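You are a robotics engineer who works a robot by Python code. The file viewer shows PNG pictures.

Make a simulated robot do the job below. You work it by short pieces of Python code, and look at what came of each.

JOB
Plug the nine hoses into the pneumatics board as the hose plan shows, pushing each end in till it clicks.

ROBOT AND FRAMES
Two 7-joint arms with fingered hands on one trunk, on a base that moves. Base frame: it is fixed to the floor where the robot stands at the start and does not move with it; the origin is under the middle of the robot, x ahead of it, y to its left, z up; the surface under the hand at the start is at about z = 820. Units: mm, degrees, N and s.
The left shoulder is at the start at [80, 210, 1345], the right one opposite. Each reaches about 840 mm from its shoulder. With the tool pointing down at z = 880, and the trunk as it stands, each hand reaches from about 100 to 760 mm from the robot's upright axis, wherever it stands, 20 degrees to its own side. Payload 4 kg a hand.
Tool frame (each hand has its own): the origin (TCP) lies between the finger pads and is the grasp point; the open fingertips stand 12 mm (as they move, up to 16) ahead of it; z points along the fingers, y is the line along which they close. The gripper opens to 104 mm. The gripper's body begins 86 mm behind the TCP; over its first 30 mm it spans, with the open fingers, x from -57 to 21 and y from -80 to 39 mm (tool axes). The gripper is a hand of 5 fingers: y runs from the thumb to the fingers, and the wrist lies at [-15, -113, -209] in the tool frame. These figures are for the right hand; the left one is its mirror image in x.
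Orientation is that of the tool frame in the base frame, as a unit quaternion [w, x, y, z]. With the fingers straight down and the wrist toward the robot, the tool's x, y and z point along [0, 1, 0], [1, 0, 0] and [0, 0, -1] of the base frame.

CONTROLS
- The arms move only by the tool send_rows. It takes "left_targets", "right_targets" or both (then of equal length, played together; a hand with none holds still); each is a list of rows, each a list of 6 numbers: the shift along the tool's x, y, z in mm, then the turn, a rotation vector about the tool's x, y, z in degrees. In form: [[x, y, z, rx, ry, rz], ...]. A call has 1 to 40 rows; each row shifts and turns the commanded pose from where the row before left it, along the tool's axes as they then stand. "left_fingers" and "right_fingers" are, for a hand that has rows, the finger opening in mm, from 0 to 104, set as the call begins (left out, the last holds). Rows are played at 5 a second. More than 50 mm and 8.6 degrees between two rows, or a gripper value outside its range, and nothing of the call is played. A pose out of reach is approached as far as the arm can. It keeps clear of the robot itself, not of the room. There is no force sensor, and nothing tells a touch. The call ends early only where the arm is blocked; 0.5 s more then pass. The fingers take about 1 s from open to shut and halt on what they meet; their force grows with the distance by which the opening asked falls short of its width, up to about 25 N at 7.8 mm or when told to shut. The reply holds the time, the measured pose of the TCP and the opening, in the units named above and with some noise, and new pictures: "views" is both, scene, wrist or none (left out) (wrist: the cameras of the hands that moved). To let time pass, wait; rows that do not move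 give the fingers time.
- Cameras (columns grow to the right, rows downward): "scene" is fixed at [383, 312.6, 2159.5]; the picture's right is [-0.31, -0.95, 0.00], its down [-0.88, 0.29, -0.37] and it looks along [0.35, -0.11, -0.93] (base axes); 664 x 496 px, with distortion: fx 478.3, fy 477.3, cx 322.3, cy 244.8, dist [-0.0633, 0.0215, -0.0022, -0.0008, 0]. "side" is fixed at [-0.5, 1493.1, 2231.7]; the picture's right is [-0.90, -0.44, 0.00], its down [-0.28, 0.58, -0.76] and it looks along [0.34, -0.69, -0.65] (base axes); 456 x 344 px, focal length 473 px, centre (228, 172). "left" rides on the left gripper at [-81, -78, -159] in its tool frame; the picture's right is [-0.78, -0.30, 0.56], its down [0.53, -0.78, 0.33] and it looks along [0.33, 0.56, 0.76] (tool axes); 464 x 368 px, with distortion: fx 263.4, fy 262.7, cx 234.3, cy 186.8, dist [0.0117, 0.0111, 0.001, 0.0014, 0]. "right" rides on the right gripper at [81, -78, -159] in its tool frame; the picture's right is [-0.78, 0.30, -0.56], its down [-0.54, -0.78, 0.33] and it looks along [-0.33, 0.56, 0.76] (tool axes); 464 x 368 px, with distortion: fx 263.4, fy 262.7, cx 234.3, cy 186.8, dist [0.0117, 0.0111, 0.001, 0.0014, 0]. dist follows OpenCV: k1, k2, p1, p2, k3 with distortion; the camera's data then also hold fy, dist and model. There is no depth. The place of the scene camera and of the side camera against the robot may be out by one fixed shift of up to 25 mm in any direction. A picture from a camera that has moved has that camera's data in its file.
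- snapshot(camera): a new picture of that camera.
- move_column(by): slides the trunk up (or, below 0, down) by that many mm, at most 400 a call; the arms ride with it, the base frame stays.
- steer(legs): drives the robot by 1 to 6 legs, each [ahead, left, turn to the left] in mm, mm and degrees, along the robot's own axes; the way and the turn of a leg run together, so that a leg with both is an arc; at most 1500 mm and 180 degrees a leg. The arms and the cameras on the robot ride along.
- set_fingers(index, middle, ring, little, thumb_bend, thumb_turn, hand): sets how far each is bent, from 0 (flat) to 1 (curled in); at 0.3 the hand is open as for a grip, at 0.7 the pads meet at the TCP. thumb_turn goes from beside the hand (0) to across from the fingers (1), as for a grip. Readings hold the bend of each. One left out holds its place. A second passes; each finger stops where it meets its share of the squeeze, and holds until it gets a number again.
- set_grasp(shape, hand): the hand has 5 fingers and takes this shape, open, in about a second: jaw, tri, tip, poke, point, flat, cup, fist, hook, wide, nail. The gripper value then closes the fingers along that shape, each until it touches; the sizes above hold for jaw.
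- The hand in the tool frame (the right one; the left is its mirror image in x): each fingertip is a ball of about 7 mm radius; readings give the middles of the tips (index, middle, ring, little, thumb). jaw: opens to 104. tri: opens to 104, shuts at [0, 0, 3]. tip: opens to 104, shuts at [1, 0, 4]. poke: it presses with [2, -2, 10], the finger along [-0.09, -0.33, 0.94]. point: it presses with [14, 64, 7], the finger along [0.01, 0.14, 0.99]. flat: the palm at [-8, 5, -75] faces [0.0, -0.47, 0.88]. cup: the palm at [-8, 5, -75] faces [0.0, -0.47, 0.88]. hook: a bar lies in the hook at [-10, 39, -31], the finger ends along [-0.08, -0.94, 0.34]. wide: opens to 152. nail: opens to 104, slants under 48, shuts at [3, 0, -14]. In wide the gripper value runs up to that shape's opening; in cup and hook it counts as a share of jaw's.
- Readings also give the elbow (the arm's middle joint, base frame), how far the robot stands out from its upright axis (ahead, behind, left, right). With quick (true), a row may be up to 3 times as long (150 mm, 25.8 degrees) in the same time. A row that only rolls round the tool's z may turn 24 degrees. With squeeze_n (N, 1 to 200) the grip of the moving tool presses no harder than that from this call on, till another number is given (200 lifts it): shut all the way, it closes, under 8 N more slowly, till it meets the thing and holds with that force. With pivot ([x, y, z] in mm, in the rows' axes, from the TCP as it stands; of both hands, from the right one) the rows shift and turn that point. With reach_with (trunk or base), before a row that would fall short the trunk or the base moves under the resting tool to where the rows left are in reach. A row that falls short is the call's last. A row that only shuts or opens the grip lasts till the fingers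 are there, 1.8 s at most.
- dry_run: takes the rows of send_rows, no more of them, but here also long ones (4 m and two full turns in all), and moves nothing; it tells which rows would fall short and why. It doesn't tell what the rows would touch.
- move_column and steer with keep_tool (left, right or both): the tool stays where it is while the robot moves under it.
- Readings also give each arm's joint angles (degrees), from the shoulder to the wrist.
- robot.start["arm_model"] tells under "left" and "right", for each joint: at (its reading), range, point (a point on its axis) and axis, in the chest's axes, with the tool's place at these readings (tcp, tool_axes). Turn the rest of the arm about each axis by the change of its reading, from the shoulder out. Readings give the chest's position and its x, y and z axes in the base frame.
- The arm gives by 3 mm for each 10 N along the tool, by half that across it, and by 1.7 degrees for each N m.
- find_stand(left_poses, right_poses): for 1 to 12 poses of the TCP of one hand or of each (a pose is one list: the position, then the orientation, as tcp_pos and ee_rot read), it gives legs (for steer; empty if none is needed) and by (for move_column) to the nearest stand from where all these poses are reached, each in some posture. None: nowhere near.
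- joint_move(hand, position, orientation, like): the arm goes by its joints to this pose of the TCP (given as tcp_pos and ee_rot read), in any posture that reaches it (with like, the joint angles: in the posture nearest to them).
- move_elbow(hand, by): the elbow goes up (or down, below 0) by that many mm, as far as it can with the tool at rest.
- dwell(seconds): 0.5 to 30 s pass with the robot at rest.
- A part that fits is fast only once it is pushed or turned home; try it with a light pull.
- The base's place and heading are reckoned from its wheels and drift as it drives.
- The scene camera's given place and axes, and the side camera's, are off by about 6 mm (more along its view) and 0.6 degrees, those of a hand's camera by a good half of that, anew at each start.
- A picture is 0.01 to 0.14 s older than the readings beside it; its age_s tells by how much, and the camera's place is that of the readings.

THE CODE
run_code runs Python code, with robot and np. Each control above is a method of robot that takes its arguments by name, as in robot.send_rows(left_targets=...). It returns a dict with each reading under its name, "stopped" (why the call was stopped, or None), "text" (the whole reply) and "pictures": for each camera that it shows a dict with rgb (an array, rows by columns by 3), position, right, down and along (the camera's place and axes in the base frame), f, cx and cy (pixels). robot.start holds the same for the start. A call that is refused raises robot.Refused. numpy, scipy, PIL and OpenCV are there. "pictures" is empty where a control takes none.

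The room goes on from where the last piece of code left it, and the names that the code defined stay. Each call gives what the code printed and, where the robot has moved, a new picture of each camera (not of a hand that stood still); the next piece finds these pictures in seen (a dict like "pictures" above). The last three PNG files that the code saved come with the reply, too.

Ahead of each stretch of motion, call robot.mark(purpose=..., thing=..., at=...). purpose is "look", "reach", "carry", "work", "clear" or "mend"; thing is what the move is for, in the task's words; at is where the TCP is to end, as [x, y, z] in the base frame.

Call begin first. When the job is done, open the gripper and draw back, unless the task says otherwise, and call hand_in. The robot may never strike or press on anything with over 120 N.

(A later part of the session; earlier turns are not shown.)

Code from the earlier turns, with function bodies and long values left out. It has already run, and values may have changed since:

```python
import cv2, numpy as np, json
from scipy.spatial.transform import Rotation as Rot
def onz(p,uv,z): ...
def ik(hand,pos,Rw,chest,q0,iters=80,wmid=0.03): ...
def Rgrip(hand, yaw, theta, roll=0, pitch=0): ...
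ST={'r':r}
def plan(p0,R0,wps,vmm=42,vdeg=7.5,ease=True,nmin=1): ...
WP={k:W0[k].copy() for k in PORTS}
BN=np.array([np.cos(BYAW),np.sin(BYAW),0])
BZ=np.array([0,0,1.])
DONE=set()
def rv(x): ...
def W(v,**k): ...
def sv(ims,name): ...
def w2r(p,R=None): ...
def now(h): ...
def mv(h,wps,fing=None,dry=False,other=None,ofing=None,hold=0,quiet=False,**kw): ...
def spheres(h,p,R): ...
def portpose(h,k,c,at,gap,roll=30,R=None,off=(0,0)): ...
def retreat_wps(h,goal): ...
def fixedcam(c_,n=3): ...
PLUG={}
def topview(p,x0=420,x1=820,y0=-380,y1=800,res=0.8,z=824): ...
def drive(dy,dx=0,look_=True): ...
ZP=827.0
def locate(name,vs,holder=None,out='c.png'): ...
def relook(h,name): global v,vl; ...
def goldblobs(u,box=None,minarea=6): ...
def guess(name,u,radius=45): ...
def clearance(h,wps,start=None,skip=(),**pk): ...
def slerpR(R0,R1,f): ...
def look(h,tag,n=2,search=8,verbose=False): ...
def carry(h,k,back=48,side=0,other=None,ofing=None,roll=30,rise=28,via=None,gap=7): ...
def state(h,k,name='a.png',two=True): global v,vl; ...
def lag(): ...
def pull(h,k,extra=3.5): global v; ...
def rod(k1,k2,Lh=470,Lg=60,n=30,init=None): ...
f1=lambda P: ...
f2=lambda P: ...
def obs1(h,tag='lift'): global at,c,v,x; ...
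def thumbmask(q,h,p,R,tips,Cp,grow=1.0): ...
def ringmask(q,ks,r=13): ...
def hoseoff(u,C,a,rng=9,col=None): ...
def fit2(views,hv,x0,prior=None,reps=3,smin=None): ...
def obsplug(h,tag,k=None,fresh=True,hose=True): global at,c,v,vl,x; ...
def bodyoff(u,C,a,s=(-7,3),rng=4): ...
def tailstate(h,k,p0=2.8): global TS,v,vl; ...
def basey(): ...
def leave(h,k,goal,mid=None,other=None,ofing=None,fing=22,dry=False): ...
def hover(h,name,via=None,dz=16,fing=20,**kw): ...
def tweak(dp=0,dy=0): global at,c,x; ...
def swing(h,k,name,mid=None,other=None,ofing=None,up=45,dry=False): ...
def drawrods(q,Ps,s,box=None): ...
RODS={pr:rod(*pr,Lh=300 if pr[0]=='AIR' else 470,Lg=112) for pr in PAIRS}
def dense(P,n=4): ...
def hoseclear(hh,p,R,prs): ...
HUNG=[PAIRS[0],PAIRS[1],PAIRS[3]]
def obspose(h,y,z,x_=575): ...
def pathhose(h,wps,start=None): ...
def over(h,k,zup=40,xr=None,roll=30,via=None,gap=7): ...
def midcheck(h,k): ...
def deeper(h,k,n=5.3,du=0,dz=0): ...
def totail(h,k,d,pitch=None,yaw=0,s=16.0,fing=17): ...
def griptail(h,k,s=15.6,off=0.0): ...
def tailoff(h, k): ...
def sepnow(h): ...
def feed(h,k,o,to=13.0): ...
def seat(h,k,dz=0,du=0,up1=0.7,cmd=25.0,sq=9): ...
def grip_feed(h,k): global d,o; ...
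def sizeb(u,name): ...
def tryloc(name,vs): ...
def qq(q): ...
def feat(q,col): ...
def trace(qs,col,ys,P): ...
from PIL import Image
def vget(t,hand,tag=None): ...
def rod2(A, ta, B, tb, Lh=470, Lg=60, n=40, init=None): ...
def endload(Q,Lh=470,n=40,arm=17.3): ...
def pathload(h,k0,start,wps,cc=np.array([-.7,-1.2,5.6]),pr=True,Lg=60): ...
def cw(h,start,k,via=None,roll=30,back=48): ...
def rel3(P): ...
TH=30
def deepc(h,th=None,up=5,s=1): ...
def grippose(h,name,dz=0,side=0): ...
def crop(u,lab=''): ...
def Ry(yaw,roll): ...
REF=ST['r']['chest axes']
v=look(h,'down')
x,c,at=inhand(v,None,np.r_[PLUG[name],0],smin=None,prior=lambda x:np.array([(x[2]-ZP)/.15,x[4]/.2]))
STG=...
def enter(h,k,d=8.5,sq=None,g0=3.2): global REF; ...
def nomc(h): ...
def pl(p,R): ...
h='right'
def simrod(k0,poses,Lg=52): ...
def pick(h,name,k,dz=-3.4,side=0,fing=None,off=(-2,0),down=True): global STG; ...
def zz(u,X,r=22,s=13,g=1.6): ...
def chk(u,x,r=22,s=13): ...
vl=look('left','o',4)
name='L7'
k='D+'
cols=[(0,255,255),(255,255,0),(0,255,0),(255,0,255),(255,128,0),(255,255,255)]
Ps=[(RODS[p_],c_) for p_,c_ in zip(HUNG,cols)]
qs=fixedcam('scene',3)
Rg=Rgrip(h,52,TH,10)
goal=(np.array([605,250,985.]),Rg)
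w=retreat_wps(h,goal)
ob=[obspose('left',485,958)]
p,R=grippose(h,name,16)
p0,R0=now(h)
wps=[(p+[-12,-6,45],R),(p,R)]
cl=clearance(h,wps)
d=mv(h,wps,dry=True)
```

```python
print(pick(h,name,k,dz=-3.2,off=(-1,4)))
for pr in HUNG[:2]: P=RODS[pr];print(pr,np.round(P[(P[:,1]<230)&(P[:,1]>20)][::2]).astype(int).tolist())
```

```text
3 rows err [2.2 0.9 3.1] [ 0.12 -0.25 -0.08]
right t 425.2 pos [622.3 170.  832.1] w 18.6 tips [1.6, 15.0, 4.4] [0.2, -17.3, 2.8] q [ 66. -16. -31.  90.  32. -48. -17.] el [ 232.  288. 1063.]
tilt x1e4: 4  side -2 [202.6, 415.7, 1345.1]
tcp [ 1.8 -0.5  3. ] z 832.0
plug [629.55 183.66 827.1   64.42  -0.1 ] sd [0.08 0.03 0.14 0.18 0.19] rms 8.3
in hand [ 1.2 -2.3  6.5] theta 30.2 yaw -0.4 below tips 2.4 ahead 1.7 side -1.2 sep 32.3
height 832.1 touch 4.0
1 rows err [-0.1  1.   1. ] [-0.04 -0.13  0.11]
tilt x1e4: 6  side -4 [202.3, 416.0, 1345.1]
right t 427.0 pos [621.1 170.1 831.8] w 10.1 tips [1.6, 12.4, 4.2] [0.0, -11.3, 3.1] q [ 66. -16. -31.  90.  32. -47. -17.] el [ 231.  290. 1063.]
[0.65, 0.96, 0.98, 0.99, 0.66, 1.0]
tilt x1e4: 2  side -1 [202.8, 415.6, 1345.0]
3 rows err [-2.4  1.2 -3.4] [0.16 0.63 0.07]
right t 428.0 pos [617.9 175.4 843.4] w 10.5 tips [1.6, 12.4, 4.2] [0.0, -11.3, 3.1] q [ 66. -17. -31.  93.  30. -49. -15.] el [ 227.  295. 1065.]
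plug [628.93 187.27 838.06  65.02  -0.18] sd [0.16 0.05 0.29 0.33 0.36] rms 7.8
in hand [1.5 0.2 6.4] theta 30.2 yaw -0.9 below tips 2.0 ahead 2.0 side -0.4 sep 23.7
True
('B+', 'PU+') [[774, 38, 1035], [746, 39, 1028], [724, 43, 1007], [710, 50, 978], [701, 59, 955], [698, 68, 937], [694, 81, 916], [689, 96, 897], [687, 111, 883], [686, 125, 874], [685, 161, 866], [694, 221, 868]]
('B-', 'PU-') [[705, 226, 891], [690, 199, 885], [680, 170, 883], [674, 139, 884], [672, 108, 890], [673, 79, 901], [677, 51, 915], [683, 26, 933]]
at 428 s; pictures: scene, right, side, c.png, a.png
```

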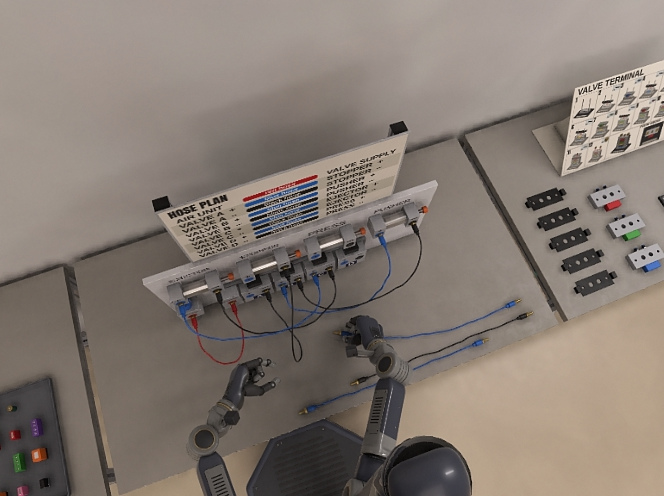

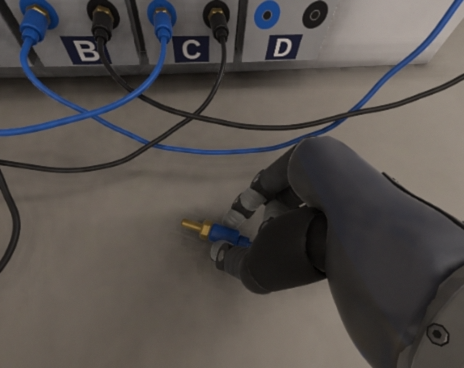

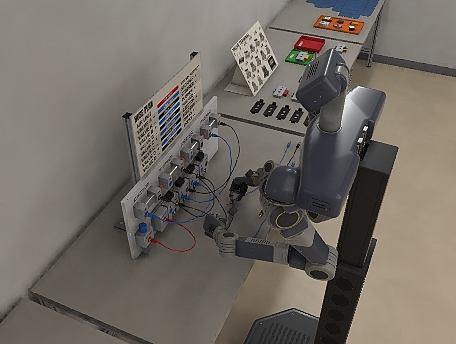

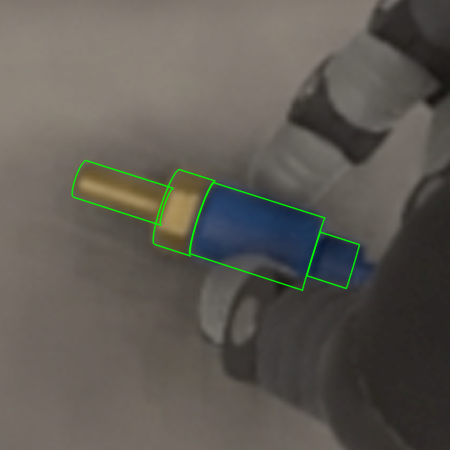

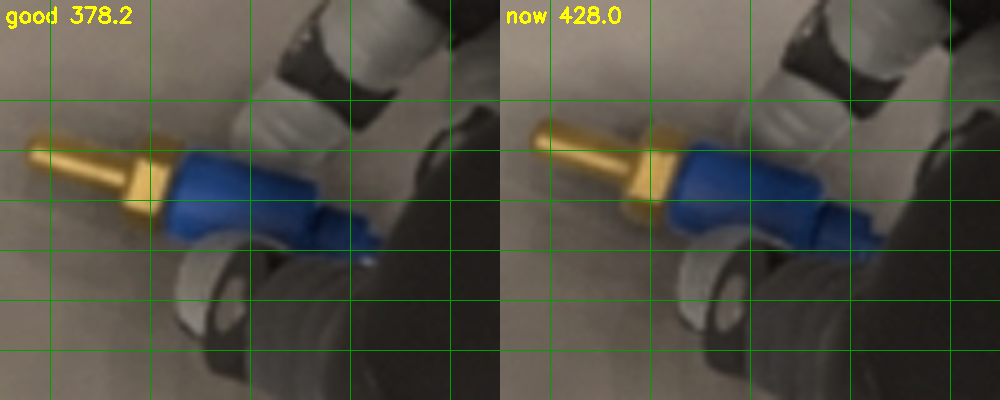

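```python
def plugclear(h,wps,start=None):
    p,R=start or now(h);out=[]
    for row in plan(p,R,wps):
        p=p+R@row[:3];R=R@rv(np.array(row[3:]));a=R@at;C=p+R@c;X=np.array([C+a*t for t in(33,22,12,0,-17)]);r_=np.array([3.5,3.5,7,6.5,4])
        out.append(int(min((np.linalg.norm(X[:,None]-dense(RODS[pr])[None],axis=2)-r_[:,None]-2.5).min() for pr in HUNG)))
    print('plug-hose clearance',out)
for roll in (10,17,24,30):
    p,R=portpose(h,k,c,at,-7,roll);print(roll,hoseclear(h,p,R,HUNG),hoseclear(h,*portpose(h,k,c,at,6,roll),HUNG))
p,R=portpose(h,k,c,at,5.5,17);p0,R0=now(h)
wps=[(np.array([624,240,866.]),Ry(76,5)),(np.array([626,222,920.]),Ry(58,14)),(np.array([668,172,955.]),Ry(26,18)),(p-BN*38+[0,5,36],Rot.from_euler('z',4,degrees=True).as_matrix()@R),(p-BN*12+[0,0,7],R),(p,R)]
pathhose(h,wps);plugclear(h,wps);cl=clearance(h,wps);d=mv(h,wps,dry=True)
```

```text
10 [(16, 'B+', 9), (24, 'C-', 4), (44, 'B-', 12)] [(15, 'B+', 9), (23, 'C-', 4), (33, 'B-', 12)]
17 [(9, 'B+', 9), (25, 'C-', 4), (42, 'B-', 9)] [(8, 'B+', 9), (24, 'C-', 4), (31, 'B-', 12)]
24 [(3, 'B+', 9), (26, 'C-', 4), (36, 'B-', 9)] [(1, 'B+', 9), (26, 'C-', 4), (29, 'B-', 9)]
30 [(-2, 'B+', 9), (27, 'C-', 4), (31, 'B-', 9)] [(-5, 'B+', 9), (24, 'B-', 9), (27, 'C-', 4)]
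right hose clearance along path [28, 29, 17, 14, 15, 21, 30, 41, 55, 57, 52, 35, 22, 13, 8]
plug-hose clearance [42, 28, 22, 20, 19, 24, 34, 48, 56, 52, 47, 46, 45, 37, 37]
clear: board (32.6, 14, 4) table 14 other hand 143 plugs (19.7, 'C-', 14, 4)
15 rows: every row is in reach
at 428 s; pictures: scene, side
```

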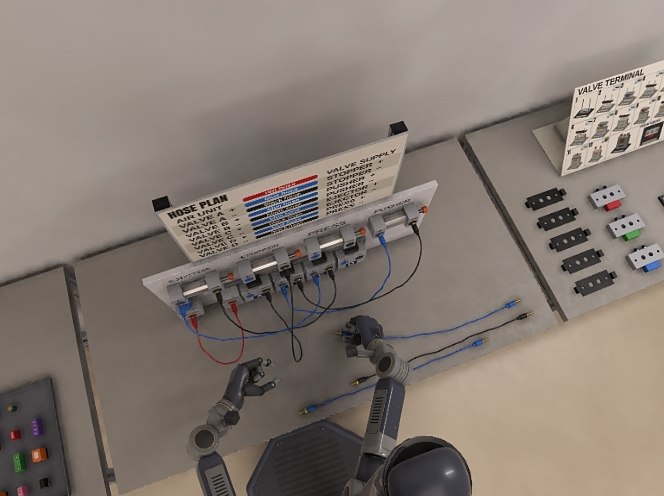

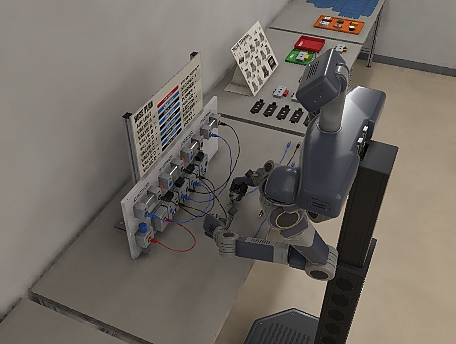

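```python
mv(h,wps,vmm=24,vdeg=7,squeeze_n=8);print(sepnow(h))
if sepnow(h)>21:
    e=obsplug(h,'pre',k);STG.append(v);Image.fromarray(np.hstack([crop(u) for u in STG])).save('b.png')
```

```text
18 rows err [1.  1.4 1. ] [-0.09 -0.34  0.39]
right t 432.1 pos [755.3 115.2 911.6] w 9.7 tips [-0.1, 12.9, 4.2] [1.0, -12.2, 3.4] q [ 45.  25. -59.  81.  -6. -76. 118.] el [ 345.  108. 1069.]
25.13682557523921
body only: yaw -1.1 pitch -0.6 | hose line: score 0.40 offset -0.2 slope -0.08
in hand [1.8 0.5 5.7] theta 30.5 yaw 0.8 below tips 0.9 ahead 2.1 side 0.1 sep 25.1 sd [0.1 0.1 0.2 0.2 0.5]
D+ tip: depth -5.6 left -0.7 up 0.7 | yaw -1.1 pitch -0.6
at 432 s; pictures: scene, right, side, c.png, b.png
```

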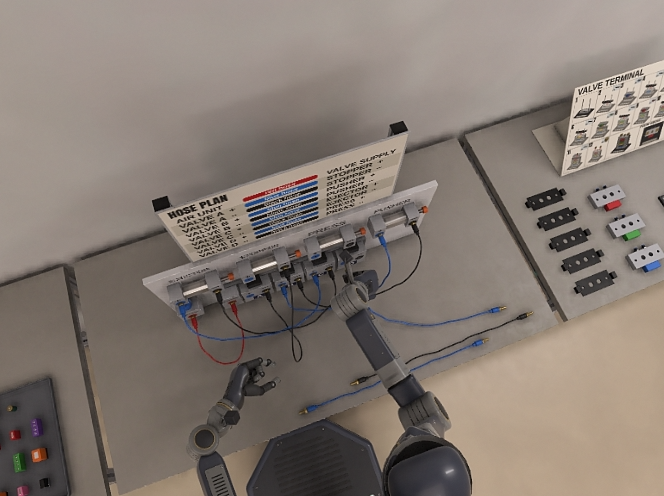

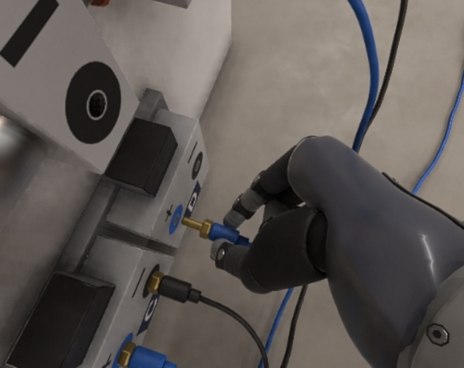

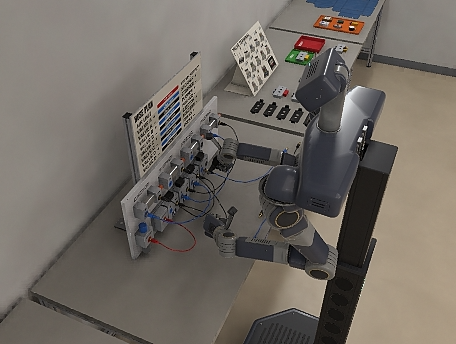

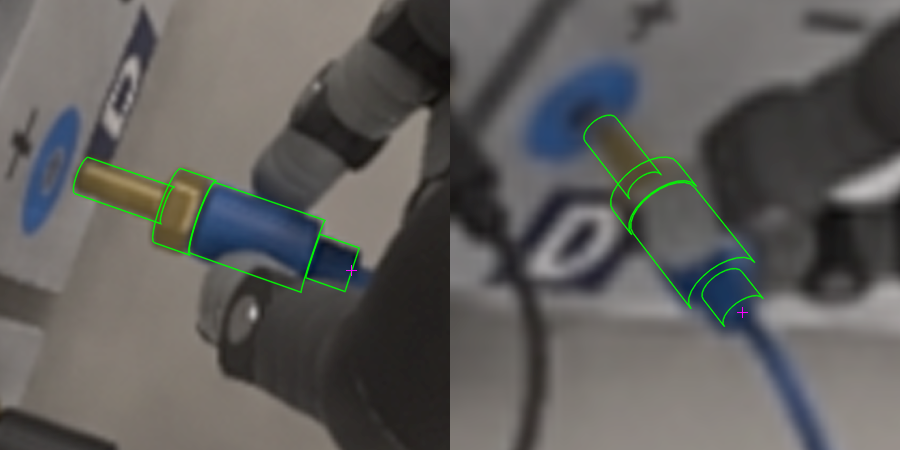

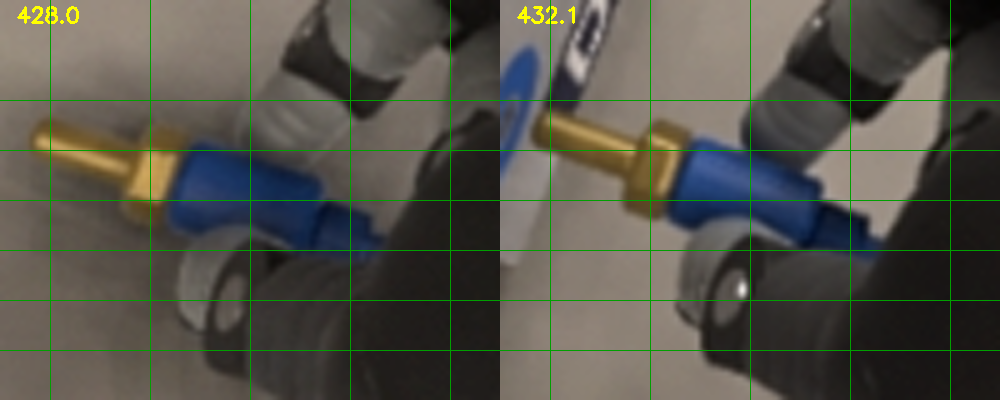

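```python
def enter(h,k,d=11.3,sq=None,g0=3.2,up=0.8):
    global REF
    REF=ST['r']['chest axes'];p0,R0=now(h)
    p1,R1=portpose(h,k,c,at,g0,R=R0);p2,_=portpose(h,k,c,at,-d,R=R0)
    robot.mark(purpose='work',thing='push hose end into '+k,at=[float(t) for t in w2r(p2)])
    kw={} if sq is None else dict(squeeze_n=sq)
    mv(h,[(p1,R1),(p1+BN*2.5,R1),(p1+BN*(g0+4),R1),(p2+BZ*up,R1)],vmm=3.2,vdeg=2.5,ease=False,quiet=True,**kw);return state(h,k,name='b.png')
d=enter(h,k)
if d>6.0 and sepnow(h)>20: d=totail(h,k,d,yaw=0.3)
```

```text
6 rows err [-0.5  1.2  1.4] [ 0.24  0.1  -0.13]
D+ depth 4.6 | tips behind centre -4.3 left 0.2 up 3.5 sep 22.1 tilt x1e4: 6  side 1 [201.9, 414.7, 1343.8]
  hose line score 0.33 -> tail up -5.4 (pitch 6.8) slope -0.12
at 434 s; pictures: scene, right, side, b.png
```

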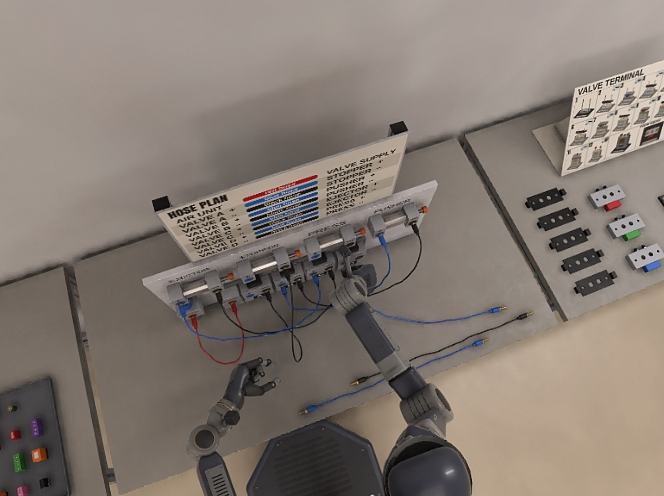

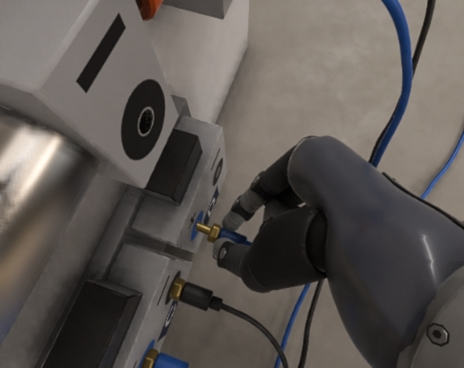

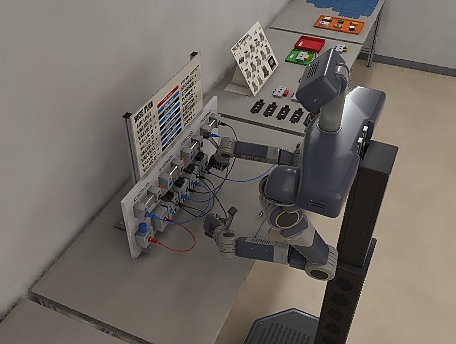

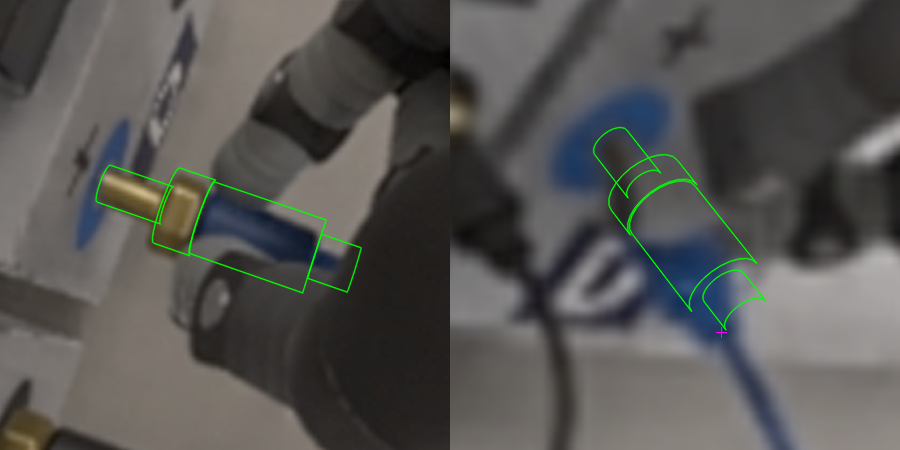

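```python
d=totail(h,k,d,pitch=5.5,yaw=0)
```

```text
D+ depth 4.0 yaw -1.3 pitch 4.4 (scores 0.65 0.42) | tips behind 17.0 left -0.6 up -2.3 -> off pinch plane -2.0 sep 32.6 | vs axis left 0.4 up -5.8 tilt x1e4: 3  side 0 [202.4, 414.8, 1343.8]
at 436 s; pictures: scene, right, side, a.png
```

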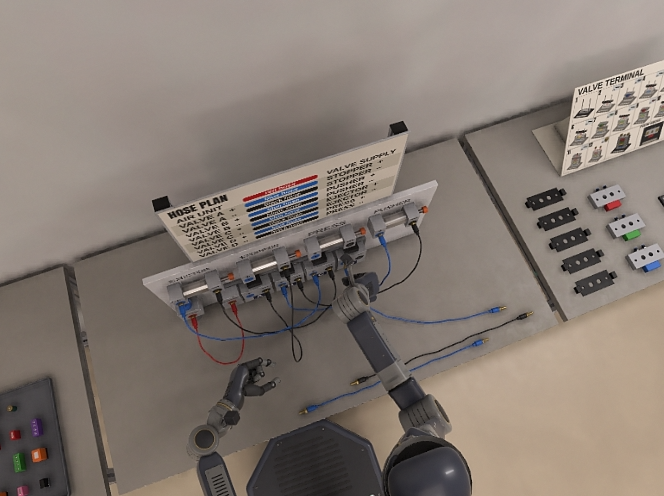

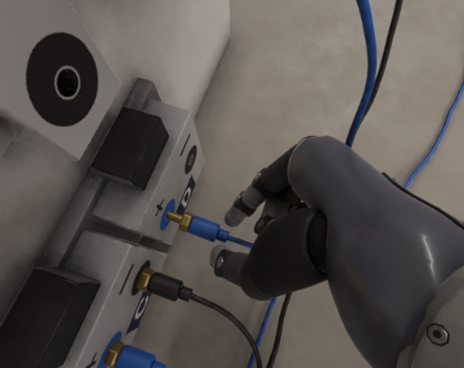

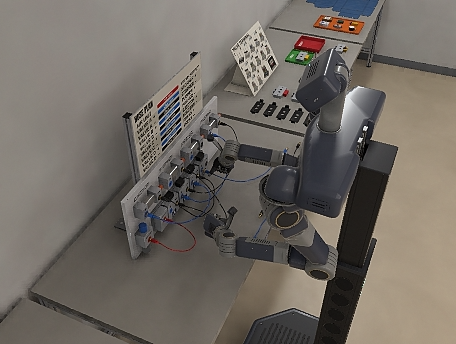

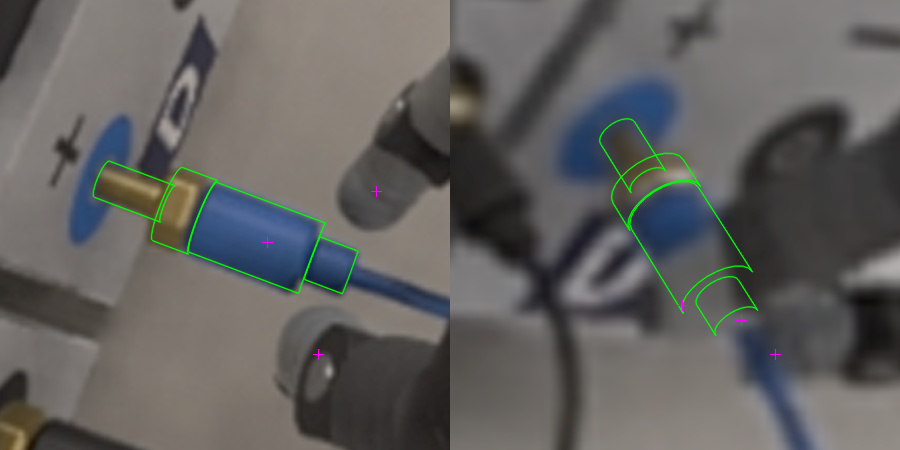

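```python
print(grip_feed(h,k))
```

```text
fix [1.2 0.3 2.1]
1 rows err [-0.5  0.1 -0. ] [ 0.07 -0.01 -0.22]
D+ depth 4.2 | tips behind centre 15.4 left 1.8 up -2.5 sep 19.3 tilt x1e4: 2  side 1 [202.4, 414.7, 1343.7]
  hose line score 0.41 -> tail up -2.5 (pitch 3.1) slope -0.10
  tail off axis: left 1.3 up -1.5 (scores 0.64 0.41)
use [ 1.2 -3. ]
4 rows err [-2.2  0.5  0.8] [-0.05  0.08 -0.06]
D+ depth 10.0 | tips behind centre 14.9 left -2.0 up -0.1 sep 18.0 tilt x1e4: 14  side 4 [201.7, 414.2, 1345.2]
  hose line score 0.31 -> tail up 2.2 (pitch -3.1) slope -0.04
  tail off axis: left -1.5 up 0.9 (scores 0.64 0.33)
True
at 438 s; pictures: scene, right, side, a.png
```

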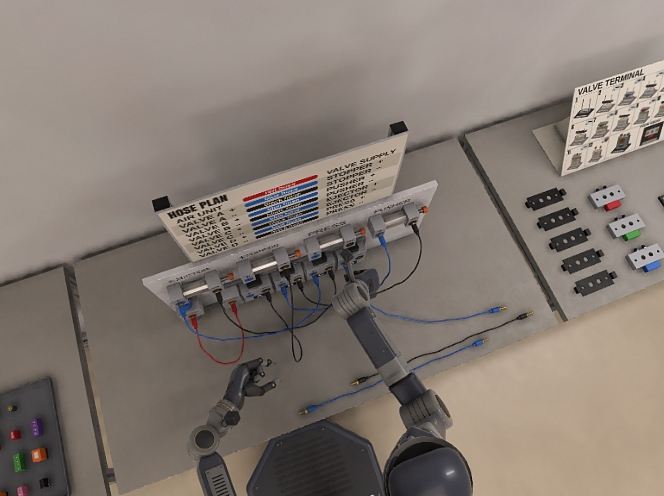

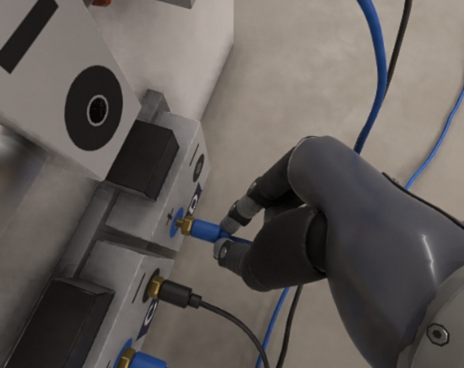

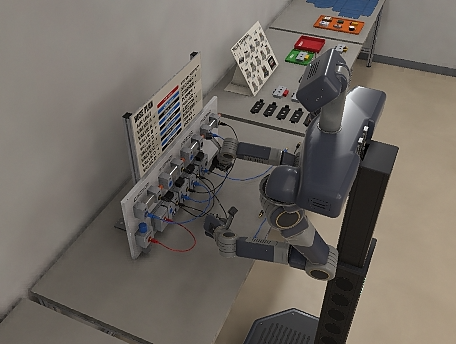

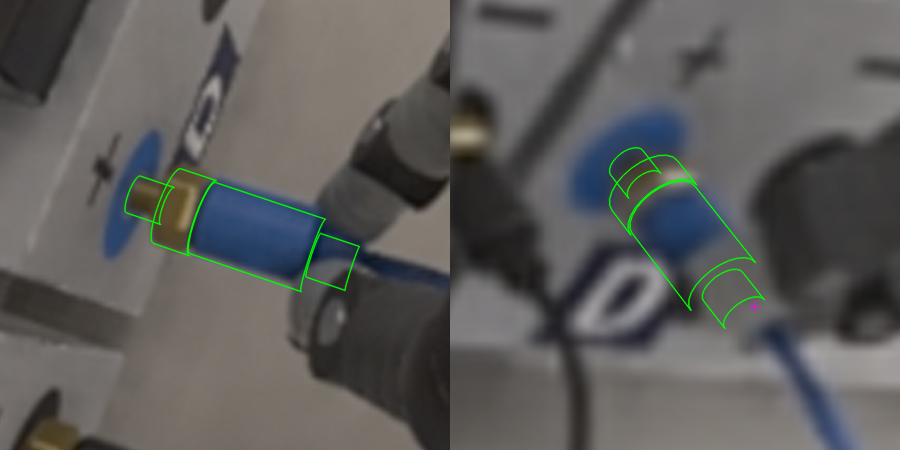

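```python
d=seat(h,k,dz=-0.7,du=1.7,up1=0.6)
if d>14.6: d=pull(h,k,3);print(DONE,sepnow(h))
```

```text
push 11.0 lateral [-0.1  1.7 -0.7]
D+ depth 15.7 | tips behind centre 14.7 left -0.1 up -1.2 sep 17.9 tilt x1e4: 29  side 7 [199.2, 414.6, 1344.8]
  hose line score 0.32 -> tail up 0.7 (pitch -1.1) slope -0.08
3 rows err [10.6  2.8  0.9] [ 0.2  -0.97  0.42]
after pull D+ 15.6 6 tilt x1e4: -9  side 3 [204.8, 415.0, 1345.2]
{'PU+', 'B+', 'EJ+', 'AIR', 'PU-', 'C-', 'SUP', 'EJ-', 'ST-', 'B-', 'C+', 'A-', 'D+'} 17.54308980767071
at 441 s; pictures: scene, right, side, a.png
```

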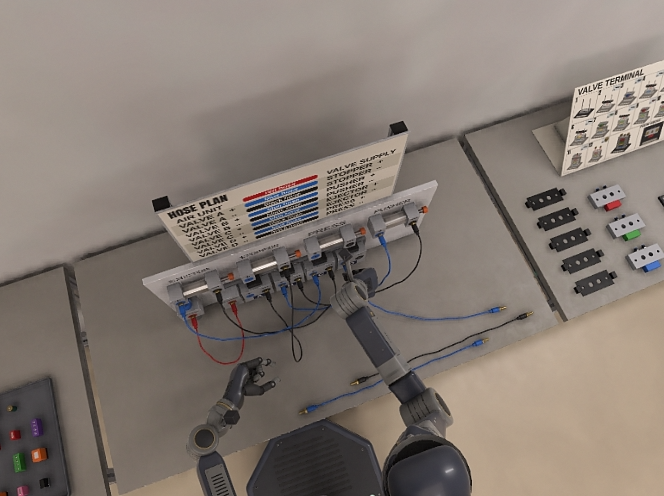

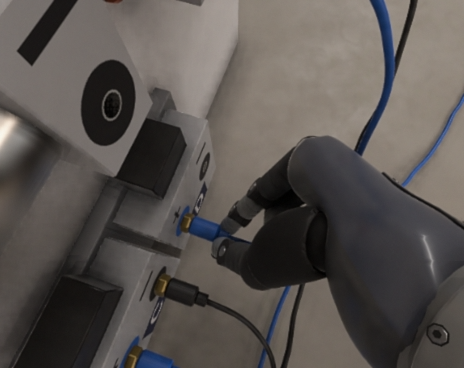

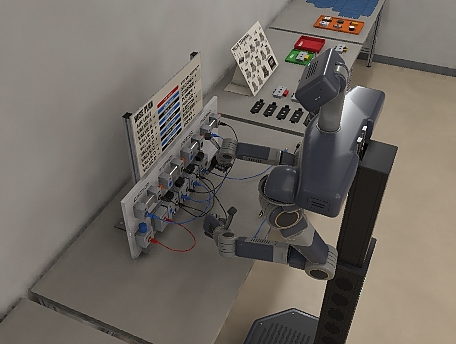

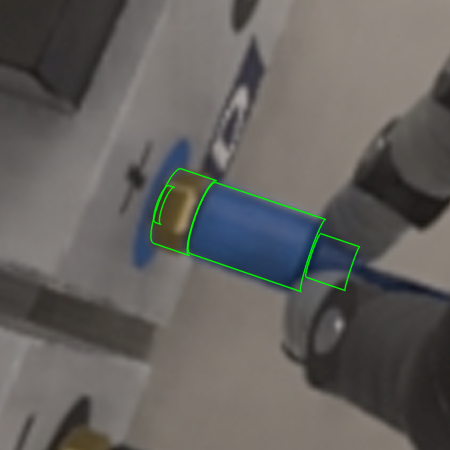

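```python
qs=fixedcam('scene',4)
sv([topview(qs,420,800,-400,420,.7)],'a.png')
for cen,pts in goldblobs(qs) if False else []: pass
im=qs['rgb'].astype(float);g=(im[...,0]-im[...,2]);
for nm,uv in (('R7',(503,309)),('R8',(530,314)),('R9',(486,341)),('L8',(354,382)),('L9',(303,411))):
    w_=g[uv[1]-5:uv[1]+6,uv[0]-6:uv[0]+7];w_=np.clip(w_-np.median(w_)-8,0,None);yy,xx=np.mgrid[-5:6,-6:7]
    cen=np.array([uv[0]+(w_*xx).sum()/w_.sum(),uv[1]+(w_*yy).sum()/w_.sum()]);print(nm,np.round(cen,1),np.round(onz(qs,cen,ZP),1))
```

```text
R7 [502.7 307.7] [ 556.7 -273.7  827. ]
R8 [529.1 313.4] [ 516.4 -340.   827. ]
R9 [485.5 339.5] [ 488.1 -186.8  827. ]
L8 [354.9 382.4] [493.9 202.9 827. ]
L9 [303.3 411.2] [465.7 358.9 827. ]
at 441 s; pictures: a.png
```

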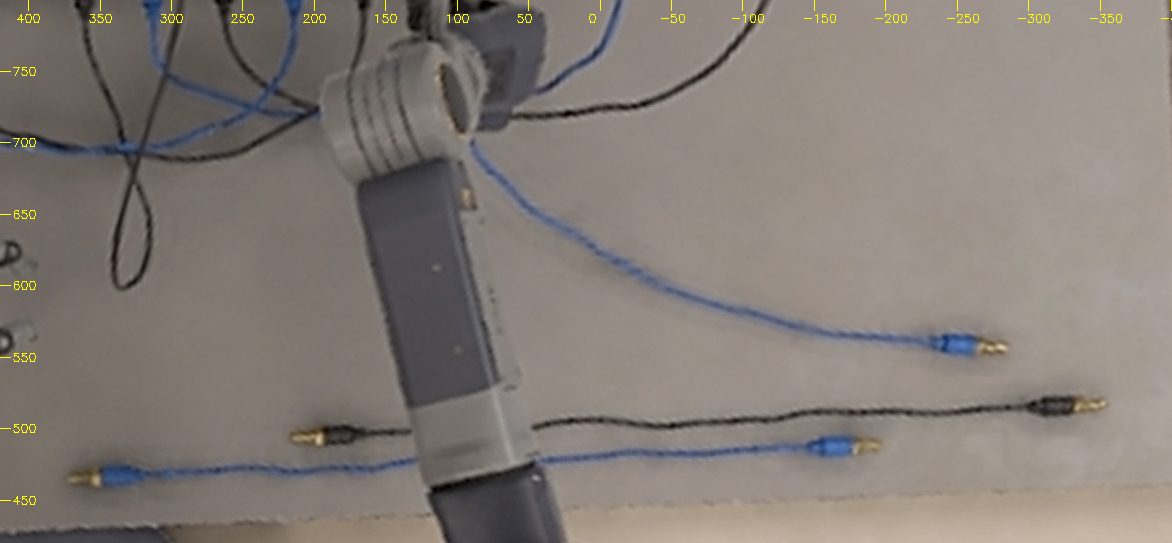

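```python
PLUG['R7']=np.array([558.,-254,827,-95]);PLUG['R8']=np.array([516.,-320,827,-88])
# h4 hangs in one upright plane
P=RODS[('A-','ST-')].copy();t=np.linspace(0,1,len(P));P[:,1]=WP['A-'][1]+(WP['ST-'][1]-WP['A-'][1])*t;D_=(P[:,0].max()-P[:,0]);P[:,0]-=D_/D_.max()*(P[:,0].min()-585);RODS[('A-','ST-')]=P;print(np.round(P[::3]).astype(int).tolist())
for by in (-60,-100,-140):
    ch=np.array([200,by,1345.]);out=[]
    for lab,hh,(p,R),q0 in [('pick','left',grippose('left','R7'),[21,-2,-65,77,-24,-30,78]),('PR+','left',portpose('left','PR+',*nomc('left'),-7,36),[20,30,-40,95,5,-98,125]),('obs','right',obspose('right',-55,1030),[13,-11,-30,110,30,-45,20])]:
        q,e,er,el=ik(hh,p,R,ch,q0);out.append('%s %s e%.0f/%.0f el%s'%(lab,np.round(q).astype(int),e,er,np.round(el-ch*[1,1,0]).astype(int)))
    print(by,*out,sep='\n    ')
R0=now(h)[1];goal=obspose('right',105,1030,570);p0=now(h)[0]
wps=[(p0+[-3,0,6],R0),(p0+[-24,4,42],R0),(np.array([660,135,1010.]),slerpR(R0,goal[1],.3)),goal]
ob=[(np.array([550,345,985.]),Rgrip('left',-92,40))]
pathhose(h,wps);pathhose('left',ob);cl=clearance(h,wps,skip=('D+',));d=mv(h,wps,dry=True,other=ob)
for hh,(p,R) in(('right',goal),('left',ob[0])): print(hh,[hoseclear(hh,p-[0,dy,0],R,HUNG)[0][0] for dy in range(0,520,40)])
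```

```text
[[763, 360, 906], [714, 354, 889], [671, 348, 864], [628, 341, 847], [594, 335, 856], [585, 328, 891], [603, 322, 933], [634, 316, 970], [672, 309, 1001], [716, 303, 1024], [766, 297, 1036]]
-60
    pick [-26  11 -37  70 -17 -39  81] e0/0 el[ 122  200 1048]
    PR+ [ 13  31  -2  89   0 -96 100] e0/0 el[ 210  240 1078]
    obs [  2 -17  -9 115  47 -53  13] e0/0 el[ -30 -211 1064]
-100
    pick [-12   4 -43  76 -14 -37  70] e0/0 el[  89  220 1045]
    PR+ [ 21  32  -6  87   4 -95  96] e0/0 el[ 211  263 1082]
    obs [  1 -16 -18 114  38 -47  22] e0/0 el[ -22 -215 1061]
-140
    pick [  3  -3 -46  81  -7 -35  52] e0/0 el[  45  221 1047]
    PR+ [ 28  35  -9  84   8 -94  93] e0/0 el[ 212  285 1088]
    obs [  1 -13 -27 111  28 -42  33] e0/0 el[  -5 -219 1056]
right hose clearance along path [13, 24, 37, 50, 66, 77, 86, 94, 102, 109, 113, 115, 115, 114, 113]
left hose clearance along path [67, 61, 56, 56, 57]
clear: board (30.1, 0, 4) table 81 other hand 212 plugs (20.2, 'C-', 0, 4)
15 rows: every row is in reach
right [113, 108, 108, 114, 128, 142, 163, 188, 217, 249, 282, 317, 352]
left [57, 52, 47, 57, 75, 102, 132, 125, 116, 111, 112, 116, 123]
at 441 s; pictures: scene, side
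```

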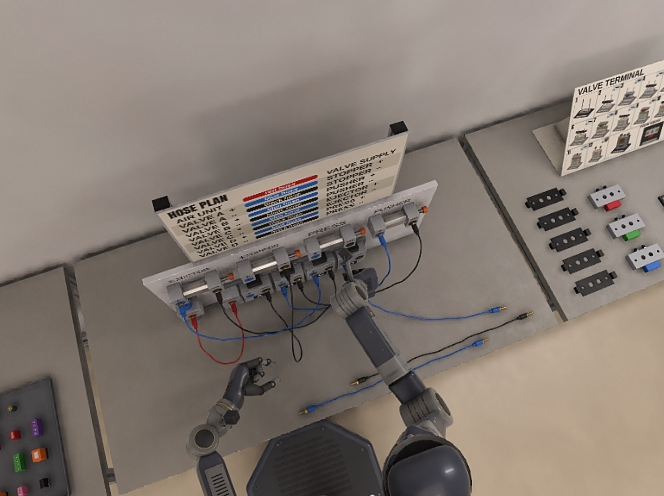

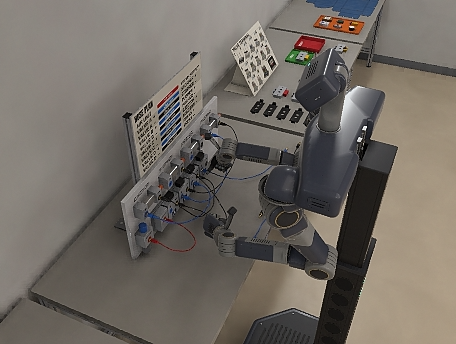

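```python
robot.mark(purpose='clear',thing='hose end in D+',at=[float(t) for t in w2r(goal[0])])
mv(h,wps,fing=22,other=ob,ofing=19)
h='left';name='R7';k='PR+';COL='blue'
robot.mark(purpose='reach',thing='other end of the blue hose, for PRESS +',at=[float(t) for t in w2r(grippose(h,name)[0])])
vs=drive(-515,dx=200-basey()[0]);print(basey(),now('right')[0],now('left')[0]);tryloc(name,vs)
```

```text
15 rows err [-3.7  2.1  0.1] [-0.09  0.07  0.13]
right t 444.7 pos [ 556.    99.  1030.1] w 23.1 tips [0.3, 17.5, 2.8] [-0.2, -19.3, 3.8] q [  89.   13.  -35.   91.   75. -105.  -14.] el [ 268.  151. 1048.]
base [207.1, -102.7, -0.8] t 448.4
epoch 13 [12.2   1.86  2.05] was [16.62 -2.51  1.76] [0, 7] max res 0.10
[ 219.29784755 -100.8402866     0.        ] [ 586.85552824 -400.8856033  1030.87750206] [ 564.78105276 -163.95964088  985.55633354]
plug [ 556.12 -249.07  827.05  -94.85    0.04] sd [0.06 0.1  0.15 0.29 0.2 ] rms 8.0
R7 moved by [-1.9  4.9  0.1  0.2]
at 448 s; pictures: scene, right, left, side, a.png
```

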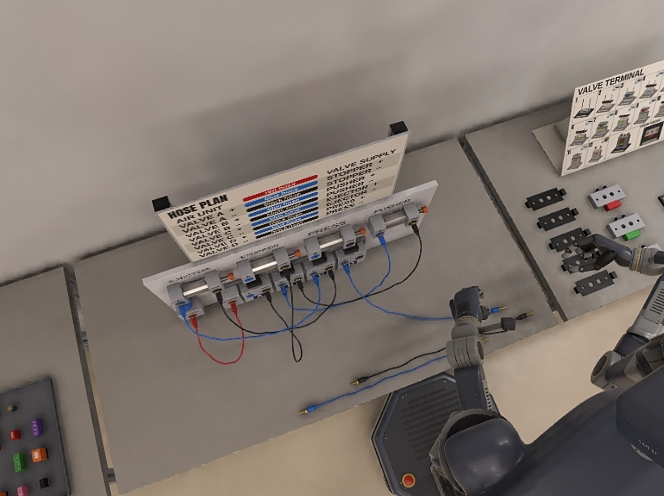

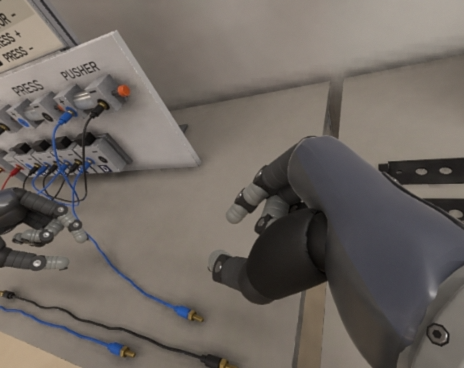

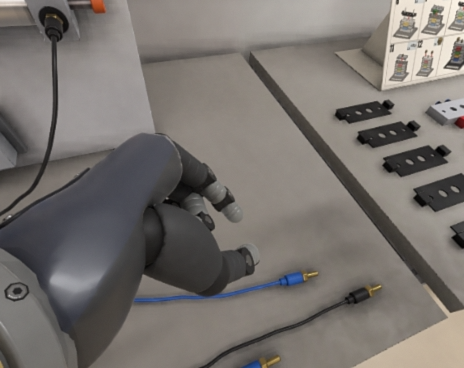

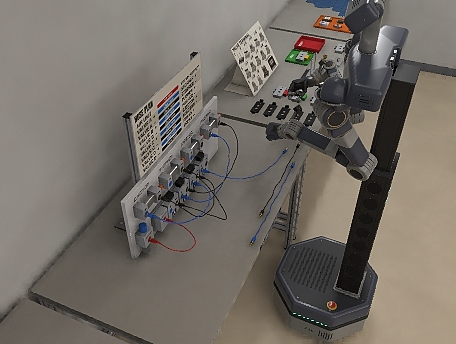

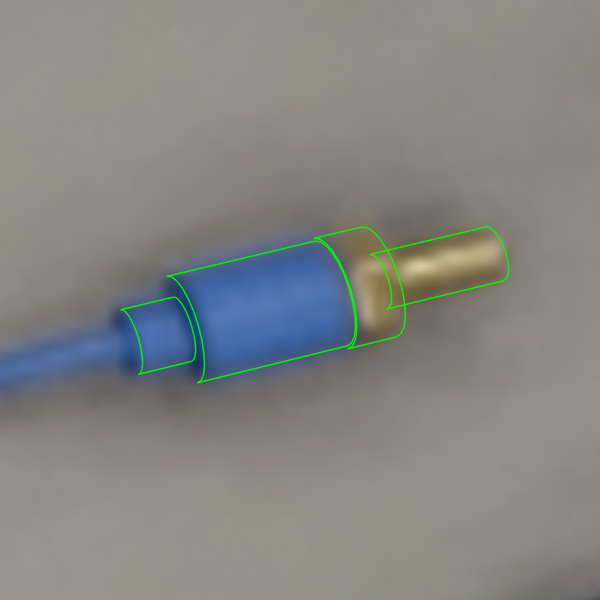

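```python
p,R=grippose(h,name,16);p0,R0=now(h)
wps=[(p+[0,10,45],R),(p,R)]
pathhose(h,wps);cl=clearance(h,wps);d=mv(h,wps,dry=True)
if 'every row' in d['text'] and cl>3:
    mv(h,wps,fing=19,squeeze_n=5);relook(h,name)
```

```text
left hose clearance along path [126, 139, 156, 173, 185, 189]
clear: board (209.5, 0, 9) table 18 other hand 159 plugs (169.9, 'PU-', 0, 9)
6 rows: every row is in reach
6 rows err [-0.2  2.5 -2.9] [-0.    0.01 -0.02]
left t 450.0 pos [ 539.6 -255.6  845.5] w 21.2 tips [-0.6, 16.0, 3.6] [0.1, -17.1, 2.5] q [ 51. -26. -76.  82. -11. -33.  26.] el [ 184.   18. 1077.]
FEW LANDMARKS left []
plug [ 556.71 -248.97  827.05  -95.1     0.02] sd [0.07 0.05 0.15 0.21 0.19] rms 6.5
R7 moved by [ 0.6  0.1 -0.  -0.3]
at 450 s; pictures: scene, left, side, c.png
```

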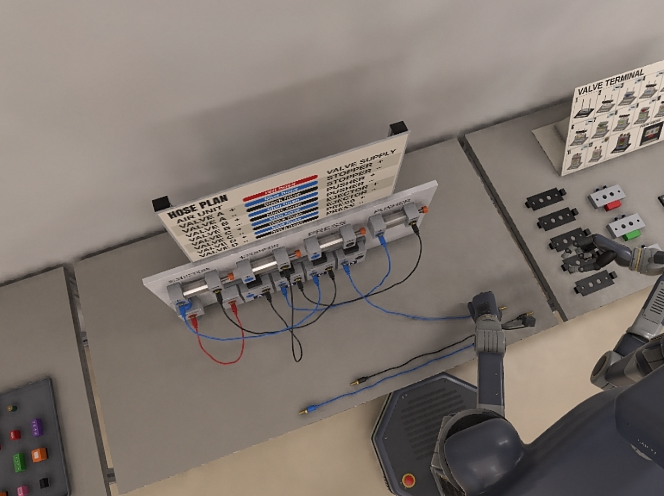

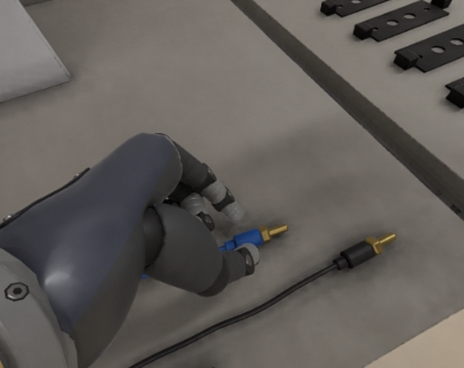

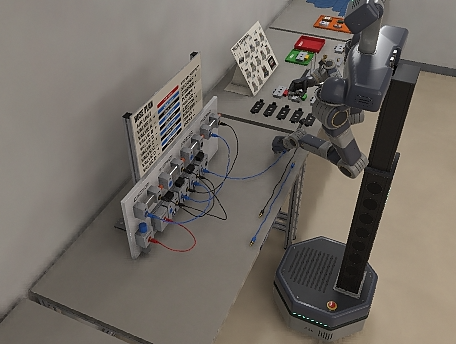

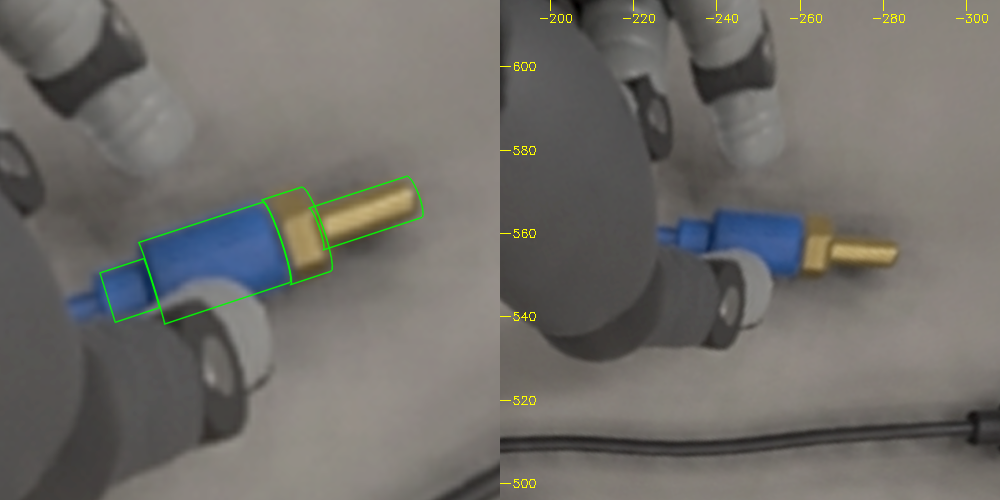

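```python
print(pick(h,name,k,dz=-3.6,off=(0,3)))
```

```text
3 rows err [1.1 0.5 2.7] [ 0.4  -0.18 -0.14]
left t 450.9 pos [ 541.4 -257.6  831.5] w 21.8 tips [-1.2, 15.6, 2.6] [0.1, -17.1, 2.5] q [ 53. -25. -77.  79. -11. -31.  25.] el [ 192.   17. 1076.]
tilt x1e4: 2  side -1 [206.8, -101.0, 1344.7]
FEW LANDMARKS left []
tcp [ 1.8 -1.8  3.4] z 832.2
plug [ 558.17 -250.78  827.07  -95.66   -0.07] sd [0.06 0.04 0.14 0.18 0.19] rms 6.7
in hand [-1.7 -0.9  7. ] theta 29.9 yaw -0.4 below tips 3.2 ahead 3.2 side -0.1 sep 32.7
height 831.9 touch 2.0
1 rows err [-0.   2.   0.5] [ 0.05  0.05 -0.08]
tilt x1e4: 3  side -1 [206.7, -100.9, 1344.6]
left t 452.2 pos [ 541.7 -258.1  831.4] w 16.9 tips [-1.2, 12.6, 3.5] [-1.5, -13.5, 2.1] q [ 53. -25. -77.  78. -11. -31.  25.] el [ 191.   19. 1071.]
[0.66, 0.98, 1.0, 1.0, 0.65, 1.0]
tilt x1e4: 5  side -2 [206.5, -100.9, 1344.6]
3 rows err [-1.  -0.5 -2. ] [ 0.08  0.23 -0.06]
left t 453.3 pos [ 540.8 -255.6  844.4] w 14.6 tips [-1.2, 12.6, 3.5] [0.1, -12.2, 3.1] q [ 51. -26. -76.  82. -11. -33.  25.] el [ 189.   20. 1077.]
FEW LANDMARKS left []
plug [ 558.28 -248.36  838.94  -96.05   -0.94] sd [0.13 0.07 0.28 0.3  0.36] rms 6.6
in hand [-1.8  0.4  6.4] theta 30.6 yaw -0.8 below tips 2.0 ahead 2.6 side 0.2 sep 24.8
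True
at 453 s; pictures: scene, left, side, c.png
```

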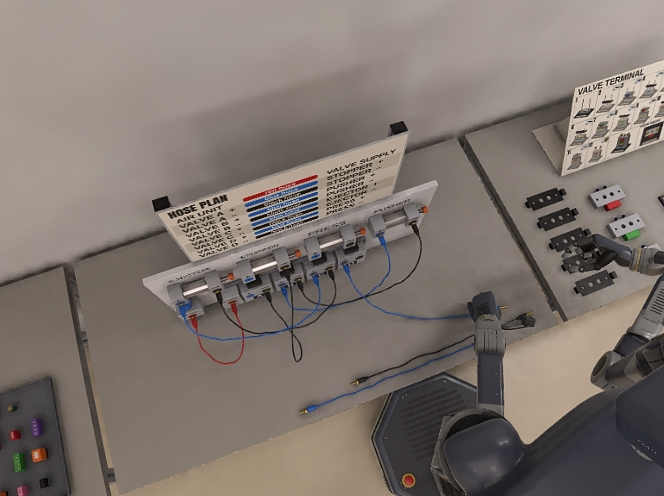

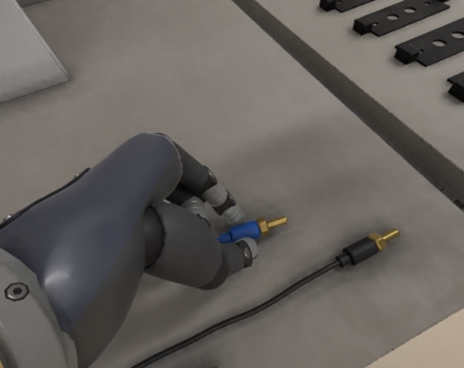

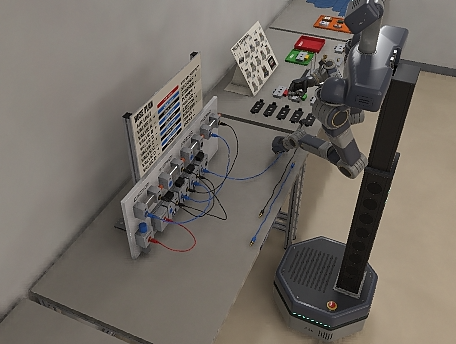

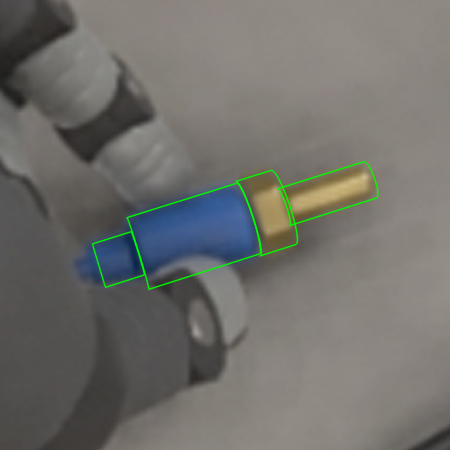

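```python
def Ry(yaw,roll): return Rgrip(h,yaw,TH,roll)
c0,a0=c.copy(),at.copy()
p,R=portpose(h,k,c,at,5.5,36);p0,R0=now(h)
wps=[(p0+[5,22,35],Ry(-93,7)),(np.array([590,-140,975.]),Ry(-72,22)),(np.array([612,-10,1045.]),Ry(-45,32)),(np.array([645,140,1055.]),Ry(-14,36)),(p-BN*55+[0,-5,5],R),(p-BN*14,R),(p,R)]
ob=[obspose('right',-55,1030)]
rr=simrod('D+',[(p0,R0)]+wps[:5]+wps[-1:])
pathhose(h,wps);pathhose('right',ob);plugclear(h,wps);cl=clearance(h,wps);d=mv(h,wps,dry=True,other=ob)
def pairclear(h,wps,ob,**pk):
    o='left' if h=='right' else 'right';ra=plan(*now(h),wps,**pk);rb=plan(*now(o),ob,**{**pk,'nmin':len(ra)})
    if len(rb)>len(ra): ra=plan(*now(h),wps,**{**pk,'nmin':len(rb)})
    (p,R),(q,S_)=now(h),now(o);out=[]
    for a_,b_ in zip(ra,rb):
        p=p+R@a_[:3];R=R@rv(np.array(a_[3:]));q=q+S_@b_[:3];S_=S_@rv(np.array(b_[3:]));X,r1=spheres(h,p,R);Y,r2=spheres(o,q,S_)
        out.append(int((np.linalg.norm(X[:,None]-Y[None],axis=2)-r1[:,None]-r2[None]).min()))
    print('hands apart',out);return min(out)
pairclear(h,wps,ob,vmm=30,vdeg=7)
```

```text
[ 558. -244.  844.] pinch -23 cross -5 xmin [ 560. -231.  839.] zmin [659.  30. 823.] hand (189, 'B-', 8)
[ 563. -222.  879.] pinch -37 cross -6 xmin [ 564. -209.  874.] zmin [647.  44. 823.] hand (160, 'B-', 9)
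[ 590. -140.  975.] pinch -57 cross -22 xmin [573. -85. 909.] zmin [615.  13. 823.] hand (94, 'B-', 9)
[ 612.  -10. 1045.] pinch -64 cross -34 xmin [567.  24. 905.] zmin [636.  85. 823.] hand (95, 'B-', 0)
[ 645.  140. 1055.] pinch -55 cross -39 xmin [565. 153. 886.] zmin [628. 129. 823.] hand (118, 'B+', 4)
[ 705.  208. 1045.] pinch -50 cross -47 xmin [615. 196. 837.] zmin [636. 146. 823.] hand (62, 'A-', 2)
[ 760.  215. 1040.] pinch -50 cross -50 xmin [648. 180. 823.] zmin [650. 169. 823.] hand (39, 'A-', 2)
left hose clearance along path [178, 156, 132, 112, 98, 91, 91, 93, 96, 96, 93, 93, 103, 116, 107, 77, 55, 42, 39]
right hose clearance along path [357, 330, 297, 265, 235, 206, 179, 156, 138, 128, 124]
plug-hose clearance [272, 247, 219, 193, 169, 147, 128, 110, 94, 84, 85, 72, 77, 94, 119, 102, 81, 73, 74]
clear: board (32.9, 18, 4) table 19 other hand 159 plugs (35.3, 'ST-', 18, 2)
19 rows: every row is in reach
hands apart [154, 150, 150, 156, 158, 151, 148, 150, 156, 165, 176, 187, 199, 213, 227, 241, 252, 265, 279, 288, 281, 276, 274]
at 453 s; pictures: scene, side
```

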